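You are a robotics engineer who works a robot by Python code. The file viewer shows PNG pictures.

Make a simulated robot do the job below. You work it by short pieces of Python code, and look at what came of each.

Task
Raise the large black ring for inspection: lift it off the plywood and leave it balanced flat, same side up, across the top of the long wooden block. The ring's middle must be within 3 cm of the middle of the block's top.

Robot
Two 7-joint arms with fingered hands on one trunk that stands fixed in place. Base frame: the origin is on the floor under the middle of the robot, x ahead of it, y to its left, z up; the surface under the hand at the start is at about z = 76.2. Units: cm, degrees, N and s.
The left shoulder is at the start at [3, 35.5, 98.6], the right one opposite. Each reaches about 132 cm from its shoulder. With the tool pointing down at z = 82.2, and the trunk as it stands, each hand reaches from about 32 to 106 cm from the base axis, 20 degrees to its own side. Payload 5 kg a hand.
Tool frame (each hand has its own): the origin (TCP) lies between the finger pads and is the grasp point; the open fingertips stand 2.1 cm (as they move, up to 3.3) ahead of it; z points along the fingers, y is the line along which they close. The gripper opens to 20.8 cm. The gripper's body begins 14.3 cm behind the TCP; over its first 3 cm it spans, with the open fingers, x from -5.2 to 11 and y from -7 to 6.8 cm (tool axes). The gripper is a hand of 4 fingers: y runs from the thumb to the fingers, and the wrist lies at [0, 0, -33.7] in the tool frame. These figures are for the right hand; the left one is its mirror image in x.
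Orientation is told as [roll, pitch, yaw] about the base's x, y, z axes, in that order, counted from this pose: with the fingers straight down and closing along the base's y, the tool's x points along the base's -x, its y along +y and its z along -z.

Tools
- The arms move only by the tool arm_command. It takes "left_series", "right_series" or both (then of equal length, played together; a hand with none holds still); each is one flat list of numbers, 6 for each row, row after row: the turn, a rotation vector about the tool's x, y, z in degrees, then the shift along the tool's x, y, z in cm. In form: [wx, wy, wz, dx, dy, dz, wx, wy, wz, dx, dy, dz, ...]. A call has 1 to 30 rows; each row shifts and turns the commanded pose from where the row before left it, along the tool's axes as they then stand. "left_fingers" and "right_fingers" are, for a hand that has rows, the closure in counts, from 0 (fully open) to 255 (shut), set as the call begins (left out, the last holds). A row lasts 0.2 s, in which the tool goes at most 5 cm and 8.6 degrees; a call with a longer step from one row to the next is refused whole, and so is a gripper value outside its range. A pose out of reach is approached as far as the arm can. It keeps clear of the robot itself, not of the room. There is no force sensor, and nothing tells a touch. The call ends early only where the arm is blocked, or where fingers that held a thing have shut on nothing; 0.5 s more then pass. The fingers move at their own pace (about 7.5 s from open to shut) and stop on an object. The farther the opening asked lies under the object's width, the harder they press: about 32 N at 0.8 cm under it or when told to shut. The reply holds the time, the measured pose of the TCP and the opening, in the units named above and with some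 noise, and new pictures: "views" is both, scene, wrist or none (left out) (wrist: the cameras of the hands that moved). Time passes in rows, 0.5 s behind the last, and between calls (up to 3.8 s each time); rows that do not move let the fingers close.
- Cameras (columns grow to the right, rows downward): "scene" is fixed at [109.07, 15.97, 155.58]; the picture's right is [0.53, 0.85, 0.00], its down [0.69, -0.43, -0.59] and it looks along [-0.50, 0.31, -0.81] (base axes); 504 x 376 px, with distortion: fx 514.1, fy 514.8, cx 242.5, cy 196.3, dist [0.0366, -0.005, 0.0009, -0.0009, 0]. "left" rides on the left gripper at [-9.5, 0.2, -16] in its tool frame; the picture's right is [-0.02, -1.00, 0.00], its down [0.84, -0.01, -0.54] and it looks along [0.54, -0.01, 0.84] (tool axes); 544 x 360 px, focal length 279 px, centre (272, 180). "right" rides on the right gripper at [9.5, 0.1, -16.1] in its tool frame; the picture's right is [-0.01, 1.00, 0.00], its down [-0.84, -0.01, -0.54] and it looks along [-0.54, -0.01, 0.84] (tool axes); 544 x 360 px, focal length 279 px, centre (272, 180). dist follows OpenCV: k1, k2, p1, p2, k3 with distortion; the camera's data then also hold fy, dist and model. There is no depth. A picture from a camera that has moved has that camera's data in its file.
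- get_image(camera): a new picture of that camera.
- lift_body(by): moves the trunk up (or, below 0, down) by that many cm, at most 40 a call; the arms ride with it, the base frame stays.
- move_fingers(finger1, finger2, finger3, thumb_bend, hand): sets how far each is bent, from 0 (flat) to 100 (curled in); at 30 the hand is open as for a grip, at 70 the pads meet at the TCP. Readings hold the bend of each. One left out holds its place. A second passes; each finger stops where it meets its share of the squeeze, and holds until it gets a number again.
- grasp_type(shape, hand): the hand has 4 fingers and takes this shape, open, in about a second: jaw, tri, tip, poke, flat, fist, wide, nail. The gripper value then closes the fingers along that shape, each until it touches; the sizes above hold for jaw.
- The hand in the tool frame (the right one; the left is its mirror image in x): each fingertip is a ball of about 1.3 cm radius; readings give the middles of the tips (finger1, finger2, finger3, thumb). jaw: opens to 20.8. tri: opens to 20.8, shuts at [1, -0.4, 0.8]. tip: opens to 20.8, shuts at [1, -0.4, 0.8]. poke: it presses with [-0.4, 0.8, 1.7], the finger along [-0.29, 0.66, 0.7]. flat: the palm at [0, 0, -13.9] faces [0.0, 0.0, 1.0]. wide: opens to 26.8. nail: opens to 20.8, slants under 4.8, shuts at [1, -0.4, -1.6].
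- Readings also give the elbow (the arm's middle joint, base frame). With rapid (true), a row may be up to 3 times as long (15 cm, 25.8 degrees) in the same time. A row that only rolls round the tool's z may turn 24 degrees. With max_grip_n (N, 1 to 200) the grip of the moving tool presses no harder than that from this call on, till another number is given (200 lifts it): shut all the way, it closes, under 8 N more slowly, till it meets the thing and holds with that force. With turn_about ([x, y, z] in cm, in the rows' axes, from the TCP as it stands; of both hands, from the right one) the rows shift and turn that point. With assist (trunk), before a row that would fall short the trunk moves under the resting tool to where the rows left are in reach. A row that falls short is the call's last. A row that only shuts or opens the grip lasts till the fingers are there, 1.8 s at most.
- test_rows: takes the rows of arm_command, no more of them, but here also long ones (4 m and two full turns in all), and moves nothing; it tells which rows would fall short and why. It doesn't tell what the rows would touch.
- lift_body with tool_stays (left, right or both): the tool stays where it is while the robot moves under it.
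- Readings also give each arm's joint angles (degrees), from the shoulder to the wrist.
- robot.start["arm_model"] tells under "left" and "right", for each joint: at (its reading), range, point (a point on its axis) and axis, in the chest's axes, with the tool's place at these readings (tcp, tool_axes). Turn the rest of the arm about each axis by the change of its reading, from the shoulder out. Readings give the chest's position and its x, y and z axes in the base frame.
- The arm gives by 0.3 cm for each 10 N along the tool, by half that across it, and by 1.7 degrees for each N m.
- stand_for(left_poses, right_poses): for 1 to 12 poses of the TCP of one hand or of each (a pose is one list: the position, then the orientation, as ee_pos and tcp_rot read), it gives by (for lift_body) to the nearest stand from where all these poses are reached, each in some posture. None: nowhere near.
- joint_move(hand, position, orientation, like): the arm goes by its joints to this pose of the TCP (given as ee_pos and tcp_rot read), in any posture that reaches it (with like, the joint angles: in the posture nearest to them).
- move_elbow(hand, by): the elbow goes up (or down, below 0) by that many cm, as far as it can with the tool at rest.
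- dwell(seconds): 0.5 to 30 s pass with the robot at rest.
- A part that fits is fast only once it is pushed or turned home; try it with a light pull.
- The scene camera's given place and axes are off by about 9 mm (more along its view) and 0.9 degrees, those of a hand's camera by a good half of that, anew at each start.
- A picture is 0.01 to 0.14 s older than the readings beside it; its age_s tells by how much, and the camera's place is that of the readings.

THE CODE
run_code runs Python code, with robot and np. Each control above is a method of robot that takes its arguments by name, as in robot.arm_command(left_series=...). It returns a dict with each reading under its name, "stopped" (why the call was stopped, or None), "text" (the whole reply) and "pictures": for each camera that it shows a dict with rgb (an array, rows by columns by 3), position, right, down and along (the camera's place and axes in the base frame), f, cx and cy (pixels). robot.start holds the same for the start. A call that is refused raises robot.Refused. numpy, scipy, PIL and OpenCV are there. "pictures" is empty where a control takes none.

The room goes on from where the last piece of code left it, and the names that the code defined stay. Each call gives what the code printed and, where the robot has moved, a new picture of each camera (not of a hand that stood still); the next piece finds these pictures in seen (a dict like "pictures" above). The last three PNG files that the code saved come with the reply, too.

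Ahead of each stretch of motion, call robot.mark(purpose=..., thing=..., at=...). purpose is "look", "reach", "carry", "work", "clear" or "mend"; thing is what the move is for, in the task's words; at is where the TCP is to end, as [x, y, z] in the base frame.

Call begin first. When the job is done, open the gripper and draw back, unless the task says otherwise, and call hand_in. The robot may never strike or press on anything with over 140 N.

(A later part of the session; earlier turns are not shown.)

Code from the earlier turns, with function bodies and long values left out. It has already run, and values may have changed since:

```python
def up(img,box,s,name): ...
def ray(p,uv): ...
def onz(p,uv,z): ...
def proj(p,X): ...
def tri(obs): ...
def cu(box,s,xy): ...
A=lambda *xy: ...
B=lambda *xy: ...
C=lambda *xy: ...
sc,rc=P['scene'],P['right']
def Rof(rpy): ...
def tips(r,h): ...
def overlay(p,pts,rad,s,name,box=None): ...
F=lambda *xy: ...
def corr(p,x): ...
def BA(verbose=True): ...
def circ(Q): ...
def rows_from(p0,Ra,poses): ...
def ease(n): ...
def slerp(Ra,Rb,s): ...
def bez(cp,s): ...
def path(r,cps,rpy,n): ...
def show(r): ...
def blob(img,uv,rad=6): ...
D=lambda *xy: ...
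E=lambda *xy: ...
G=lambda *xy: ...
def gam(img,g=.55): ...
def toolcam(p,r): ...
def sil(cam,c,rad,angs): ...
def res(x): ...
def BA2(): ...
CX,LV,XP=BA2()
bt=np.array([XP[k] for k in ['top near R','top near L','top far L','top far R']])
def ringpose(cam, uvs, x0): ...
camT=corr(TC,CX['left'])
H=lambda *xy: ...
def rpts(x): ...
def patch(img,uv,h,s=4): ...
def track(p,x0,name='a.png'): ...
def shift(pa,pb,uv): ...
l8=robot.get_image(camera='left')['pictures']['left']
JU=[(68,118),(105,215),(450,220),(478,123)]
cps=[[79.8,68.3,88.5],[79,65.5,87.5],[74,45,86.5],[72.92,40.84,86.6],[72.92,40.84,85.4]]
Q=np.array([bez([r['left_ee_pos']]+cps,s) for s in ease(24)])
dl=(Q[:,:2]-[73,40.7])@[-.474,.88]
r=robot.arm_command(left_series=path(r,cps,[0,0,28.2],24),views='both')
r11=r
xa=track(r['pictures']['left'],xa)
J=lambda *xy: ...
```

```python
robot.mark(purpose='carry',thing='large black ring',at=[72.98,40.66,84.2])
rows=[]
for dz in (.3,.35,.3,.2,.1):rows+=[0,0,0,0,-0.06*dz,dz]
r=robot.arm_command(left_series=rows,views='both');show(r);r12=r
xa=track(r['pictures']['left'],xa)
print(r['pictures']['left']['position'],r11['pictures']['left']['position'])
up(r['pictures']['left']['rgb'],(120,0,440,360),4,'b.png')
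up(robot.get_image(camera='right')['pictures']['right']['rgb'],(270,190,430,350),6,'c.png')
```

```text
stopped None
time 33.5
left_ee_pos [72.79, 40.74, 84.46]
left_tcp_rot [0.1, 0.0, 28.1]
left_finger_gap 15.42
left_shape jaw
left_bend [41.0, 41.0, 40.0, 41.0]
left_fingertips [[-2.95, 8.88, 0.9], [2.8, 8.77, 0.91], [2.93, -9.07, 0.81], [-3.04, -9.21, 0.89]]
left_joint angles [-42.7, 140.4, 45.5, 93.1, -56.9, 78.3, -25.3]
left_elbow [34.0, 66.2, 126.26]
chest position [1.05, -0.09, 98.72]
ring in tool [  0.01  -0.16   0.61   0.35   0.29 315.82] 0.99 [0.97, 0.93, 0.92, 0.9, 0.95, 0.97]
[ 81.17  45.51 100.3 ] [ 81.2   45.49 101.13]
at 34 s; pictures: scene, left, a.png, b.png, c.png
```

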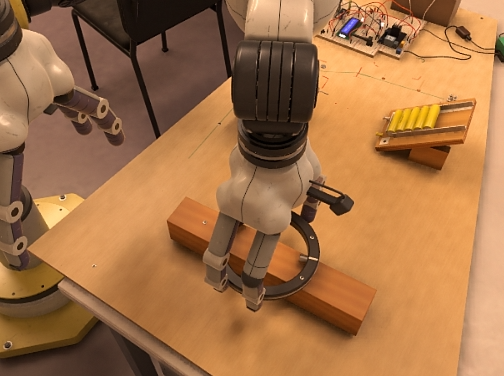

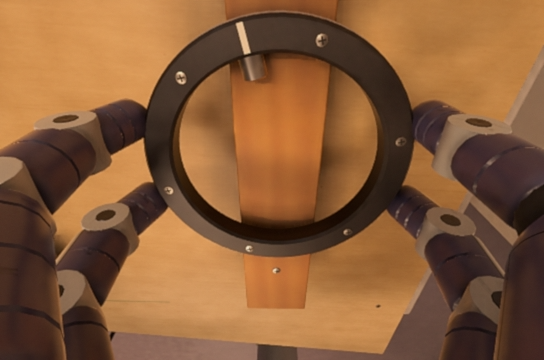

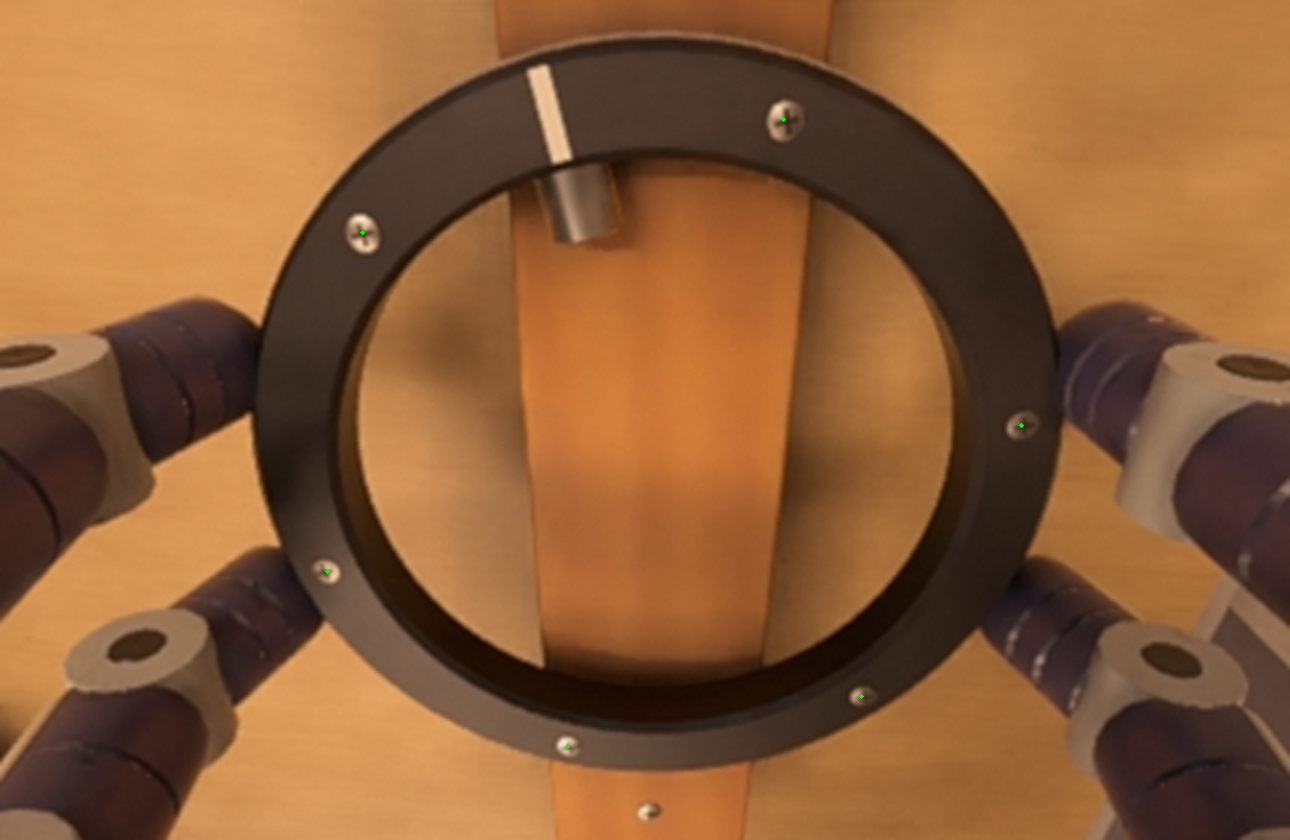

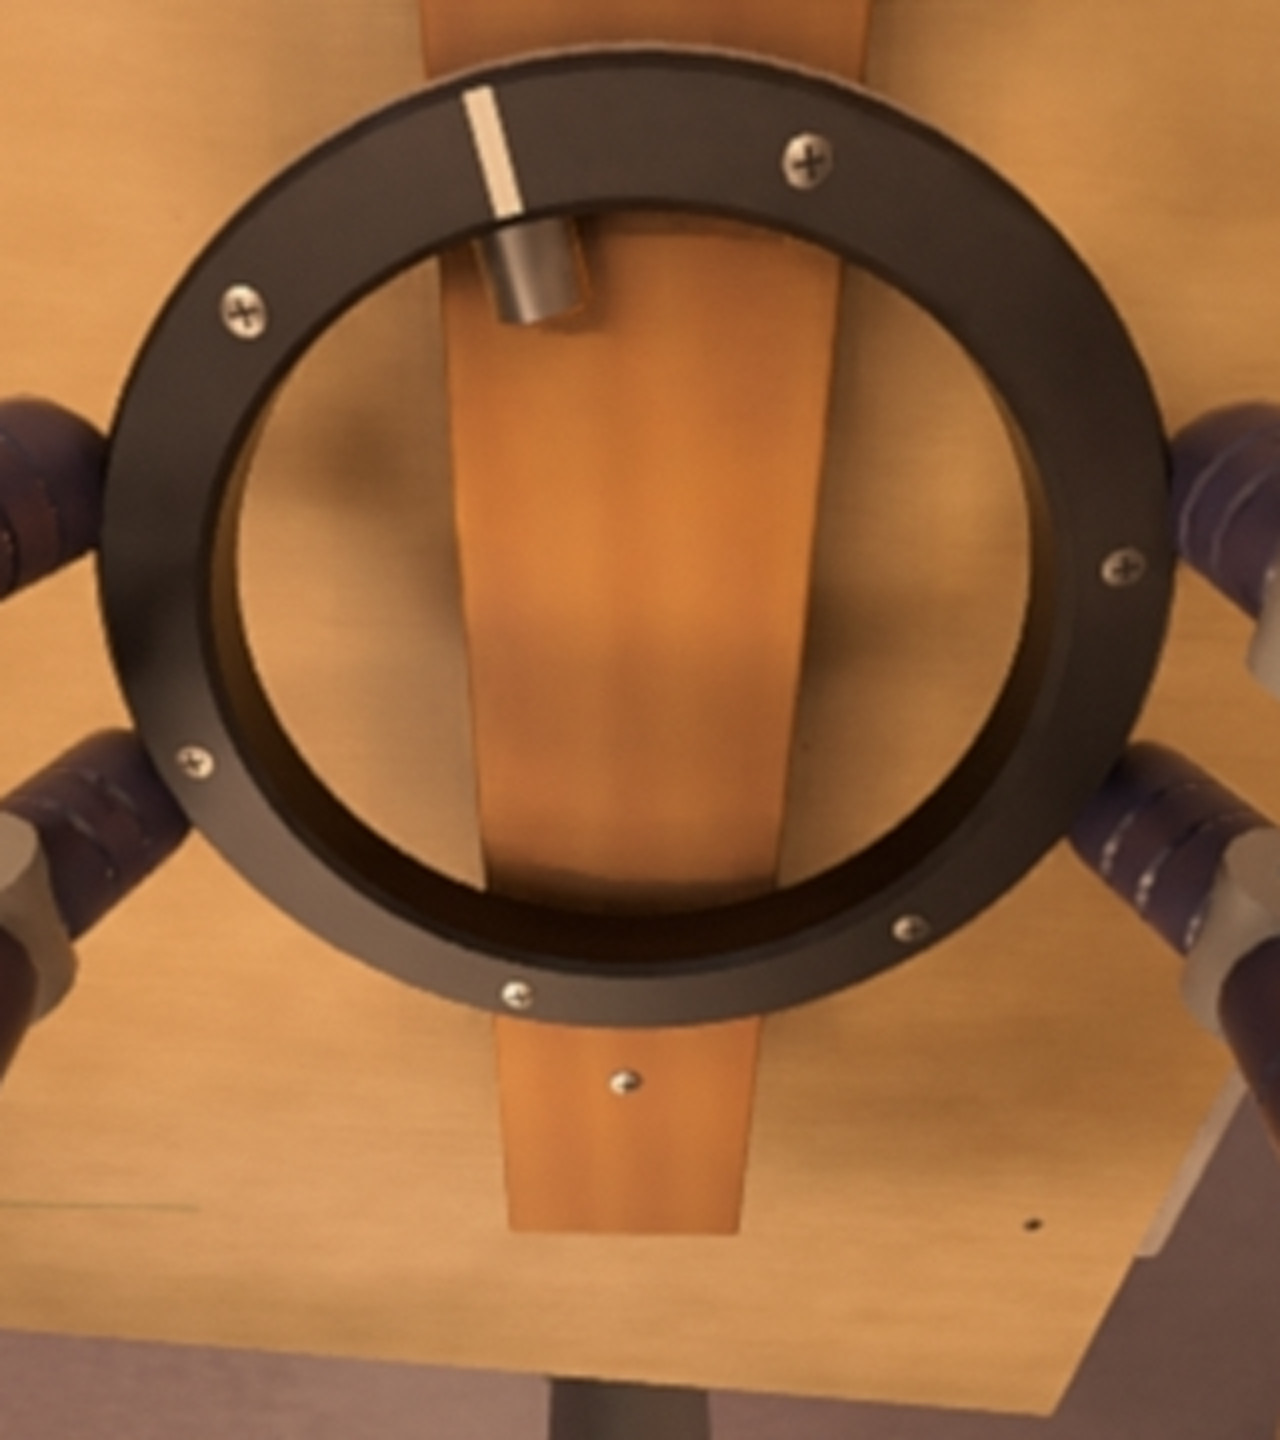

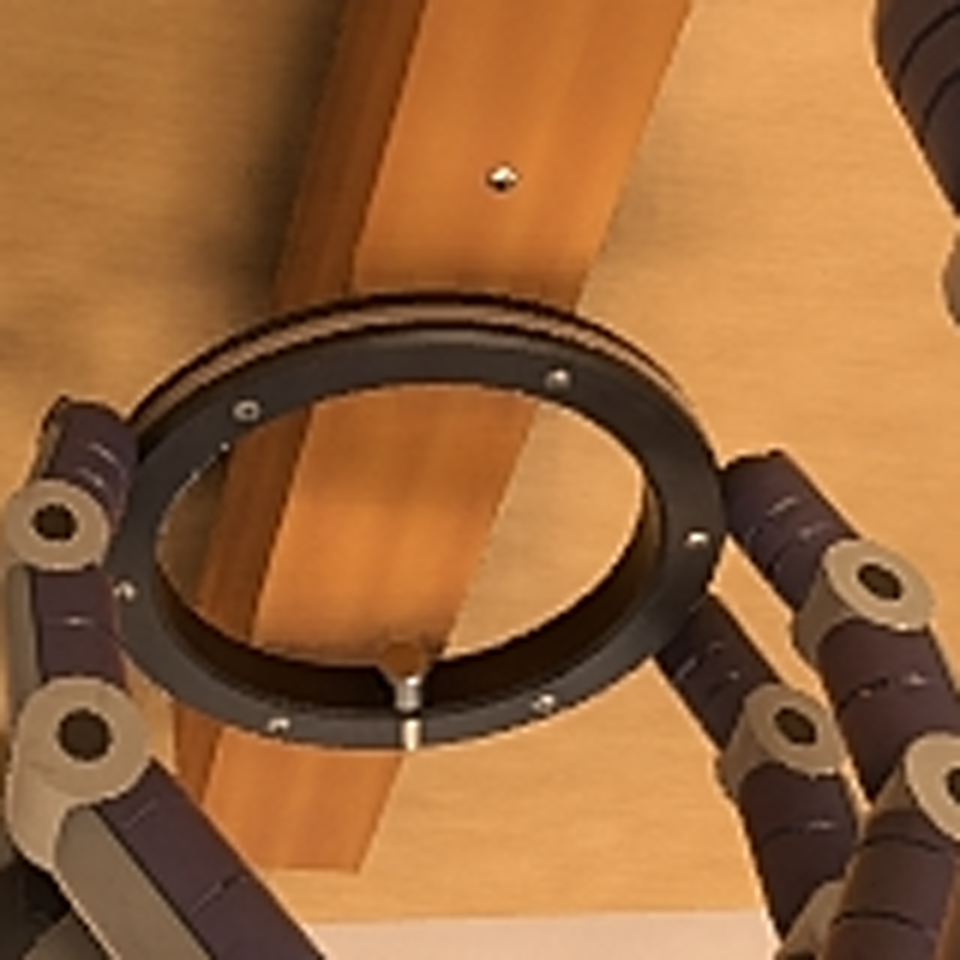

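```python
print([onz(camT,J(*a),2.4)[:2] for a in [(509,1230),(740,1233),(440,280),(843,280)]])
robot.mark(purpose='clear',thing='large black ring',at=[72.9,42.5,100])
r=robot.arm_command(left_series=[0]*6,left_fingers=28,views='wrist');show(r)
xa=track(r['pictures']['left'],xa)
assert r['left_finger_gap']>17.5
r=robot.arm_command(left_series=path(r,[[72.85,40.74,92],[72.9,42.5,100]],[0,0,28.2],7),views='both');show(r);r13=r
up(r['pictures']['left']['rgb'],(140,0,460,300),4,'a.png')
up(r['pictures']['scene']['rgb'],(150,180,400,350),5,'b.png')
rc9=robot.get_image(camera='right')['pictures']['right']
up(rc9['rgb'],(270,140,450,360),5,'c.png')
```

```text
[array([17.7 ,  2.68]), array([17.73, -3.28]), array([-5.52,  2.72]), array([-5.56, -3.21])]
stopped None
time 34.8
left_ee_pos [73.01, 40.62, 83.99]
left_tcp_rot [0.2, 0.0, 28.1]
left_finger_gap 18.73
left_shape jaw
left_bend [34.0, 34.0, 34.0, 34.0]
left_fingertips [[-2.93, 10.6, 0.9], [2.92, 10.49, 0.92], [2.96, -10.6, 0.87], [-2.9, -10.59, 0.88]]
left_joint angles [-42.9, 140.6, 45.3, 93.1, -56.9, 78.1, -25.3]
left_elbow [34.02, 66.04, 125.78]
chest position [1.07, -0.08, 98.7]
ring in tool [  0.05  -0.07   0.21   0.46   0.2  315.82] 0.71 [0.97, 0.93, 0.94, 0.9, 0.94, 0.95]
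stopped None
time 36.7
left_ee_pos [72.71, 42.69, 100.03]
left_tcp_rot [0.0, -0.1, 28.1]
left_finger_gap 18.74
left_shape jaw
left_bend [34.0, 34.0, 34.0, 34.0]
left_fingertips [[-2.93, 10.6, 0.9], [2.92, 10.49, 0.92], [2.96, -10.6, 0.87], [-2.9, -10.59, 0.88]]
left_joint angles [-38.3, 140.9, 53.0, 82.9, -54.0, 93.7, -29.3]
left_elbow [31.77, 65.43, 128.5]
chest position [1.08, -0.08, 98.66]
at 37 s; pictures: scene, left, a.png, b.png, c.png
```

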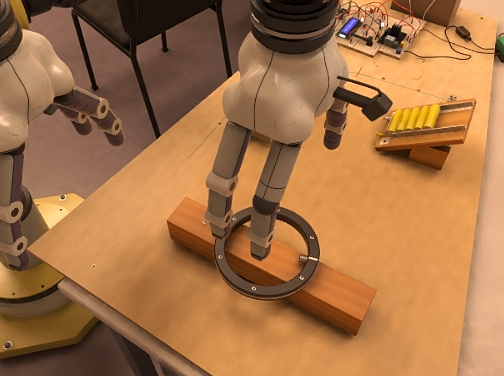

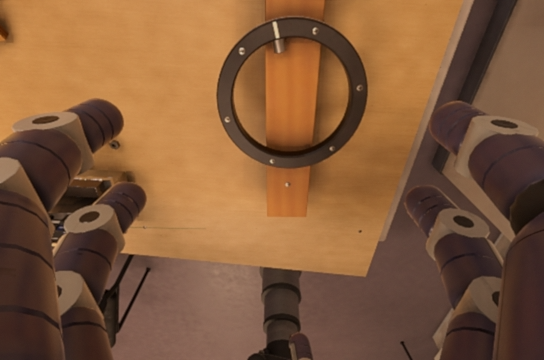

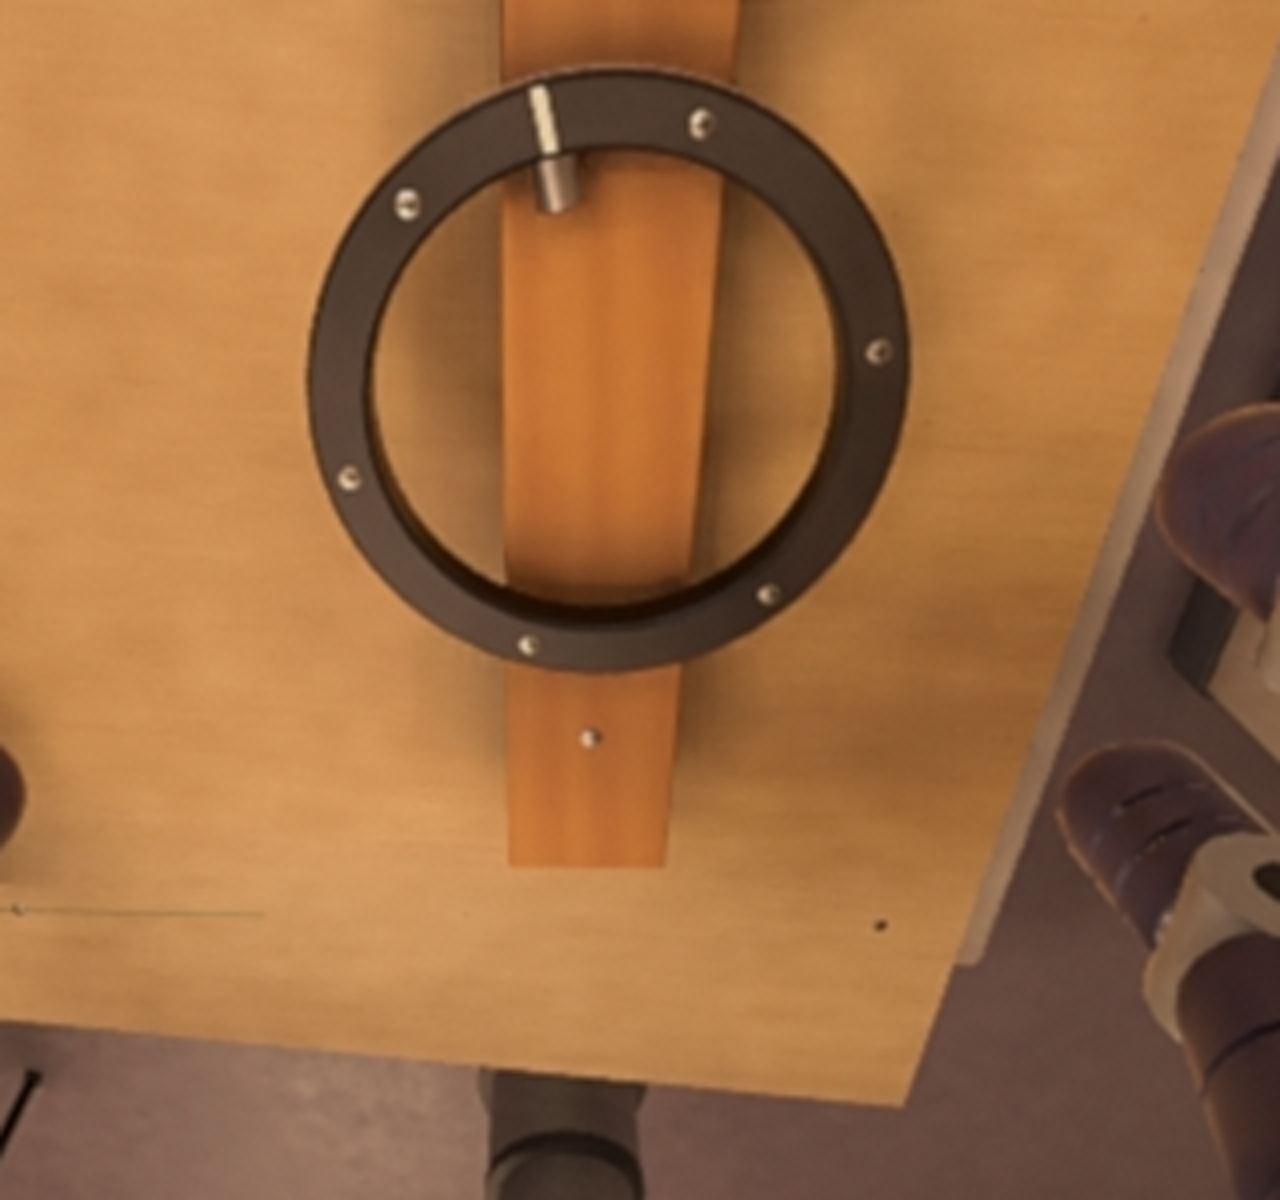

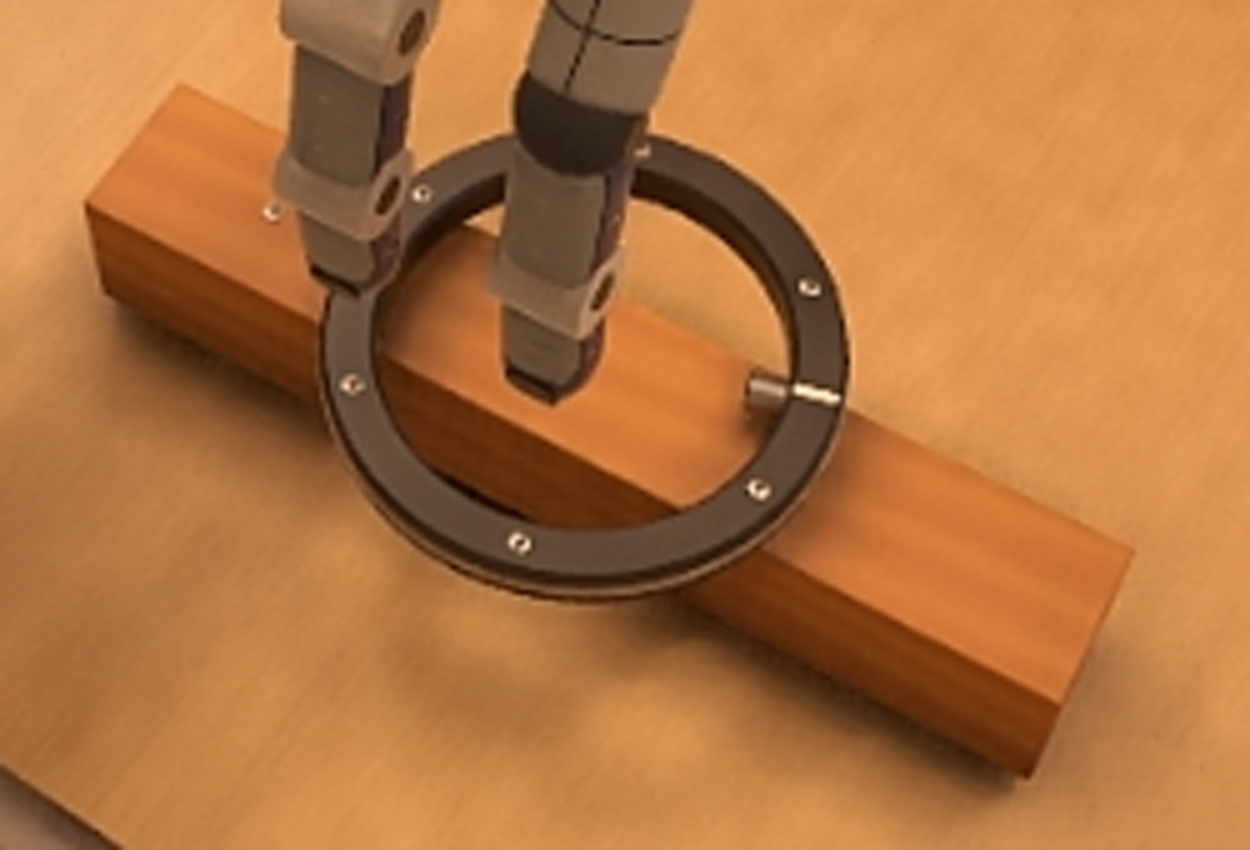

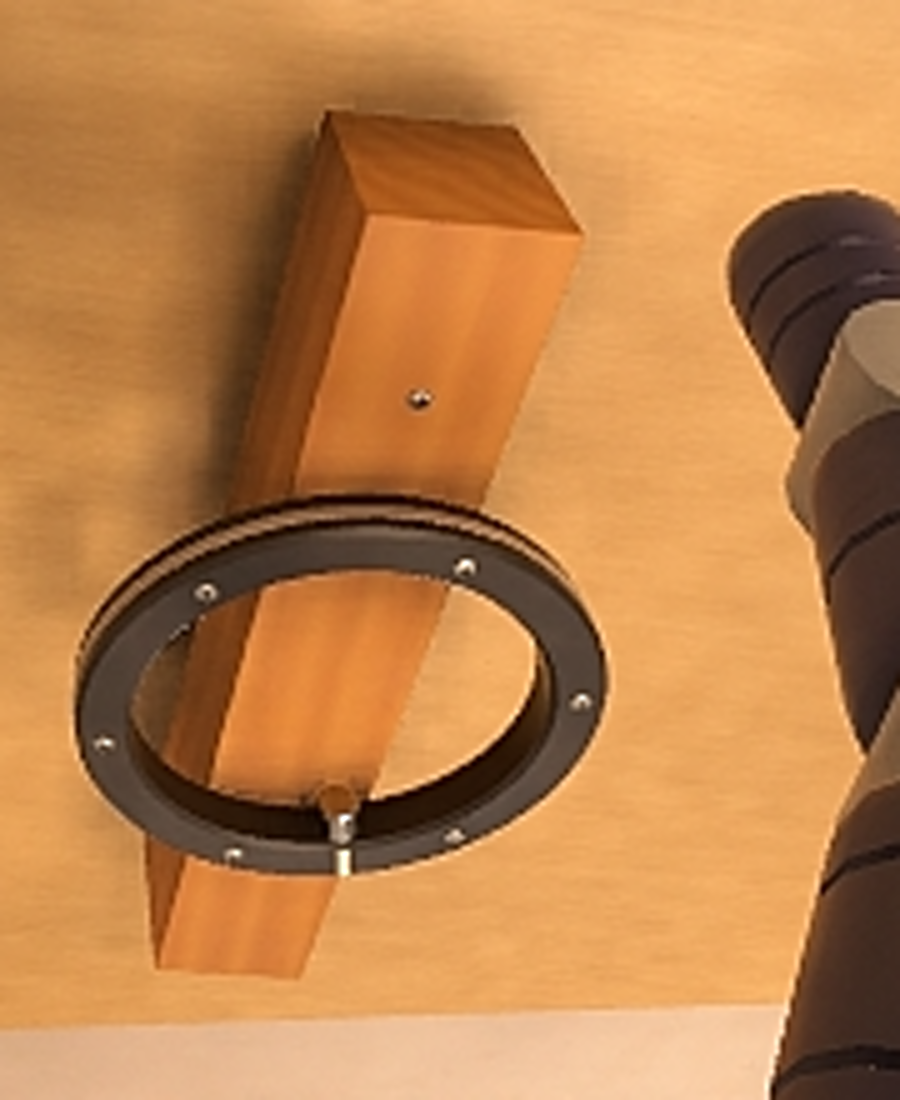

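```python
s9=robot.get_image(camera='scene')['pictures']['scene']
K=lambda *xy:cu((270,140),5,xy)
a=corr(s9,CX['scene']);b=corr(rc9,CX['right'])
Q=np.array([tri([(a,B(*u)),(b,K(*v))])[0] for u,v in [((351,384),(206,592)),((421,193),(465,567)),((642,150),(581,701)),((809,287),(455,835)),((758,488),(234,854)),((519,542),(104,743))]])
print(Q,Q.mean(0),bt.mean(0),np.linalg.norm((Q.mean(0)-bt.mean(0))[:2]))
up(np.hstack([sc['rgb'],s9['rgb']]),(0,0,1008,376),1.7,'a.png')
```

```text
[[70.54 33.38 83.9 ]
 [65.43 39.   83.9 ]
 [67.79 46.3  83.83]
 [75.16 47.91 83.83]
 [80.25 42.29 83.86]
 [77.96 35.03 83.86]] [72.86 40.65 83.86] [72.94 40.7  81.89] 0.09504641109226614
at 37 s; pictures: a.png
```

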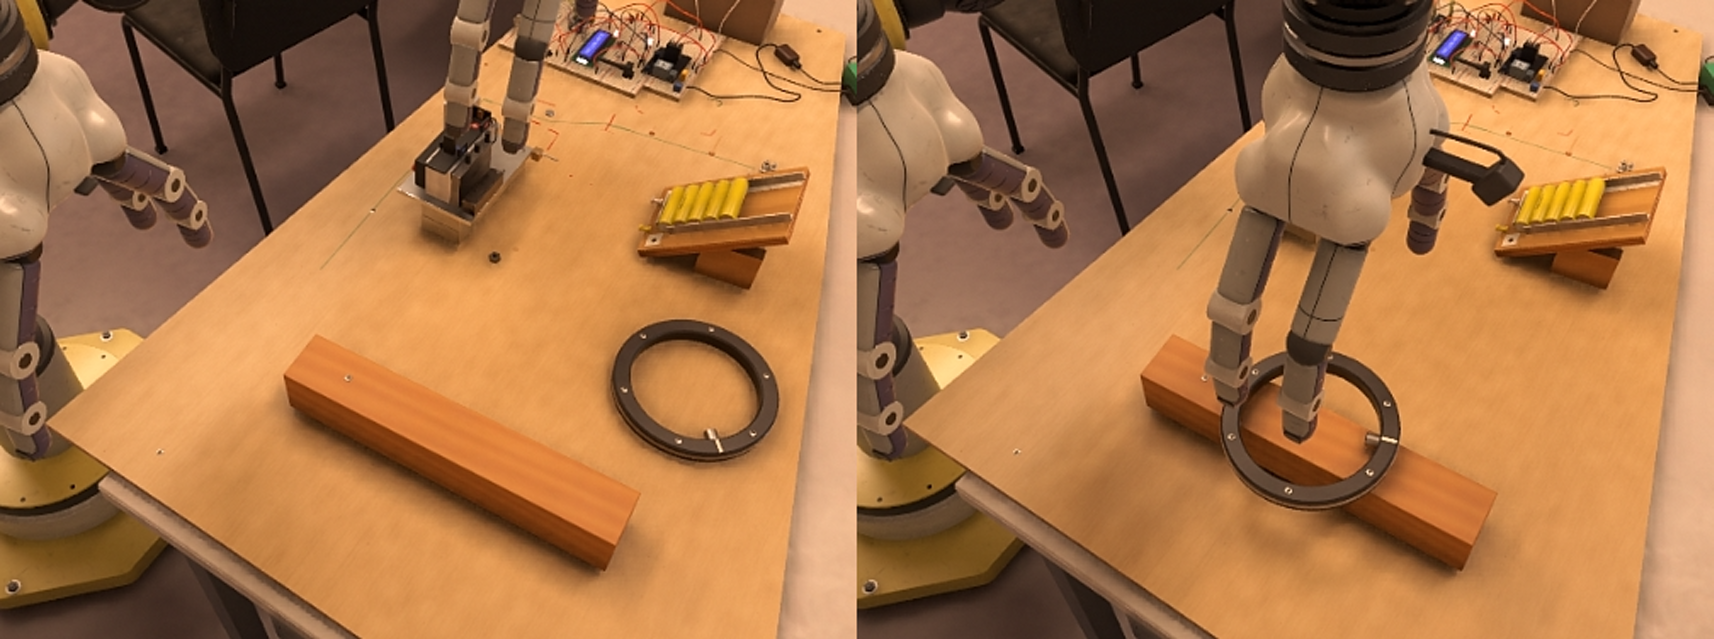

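Request:
hand_in()

```text
Handed in.
```

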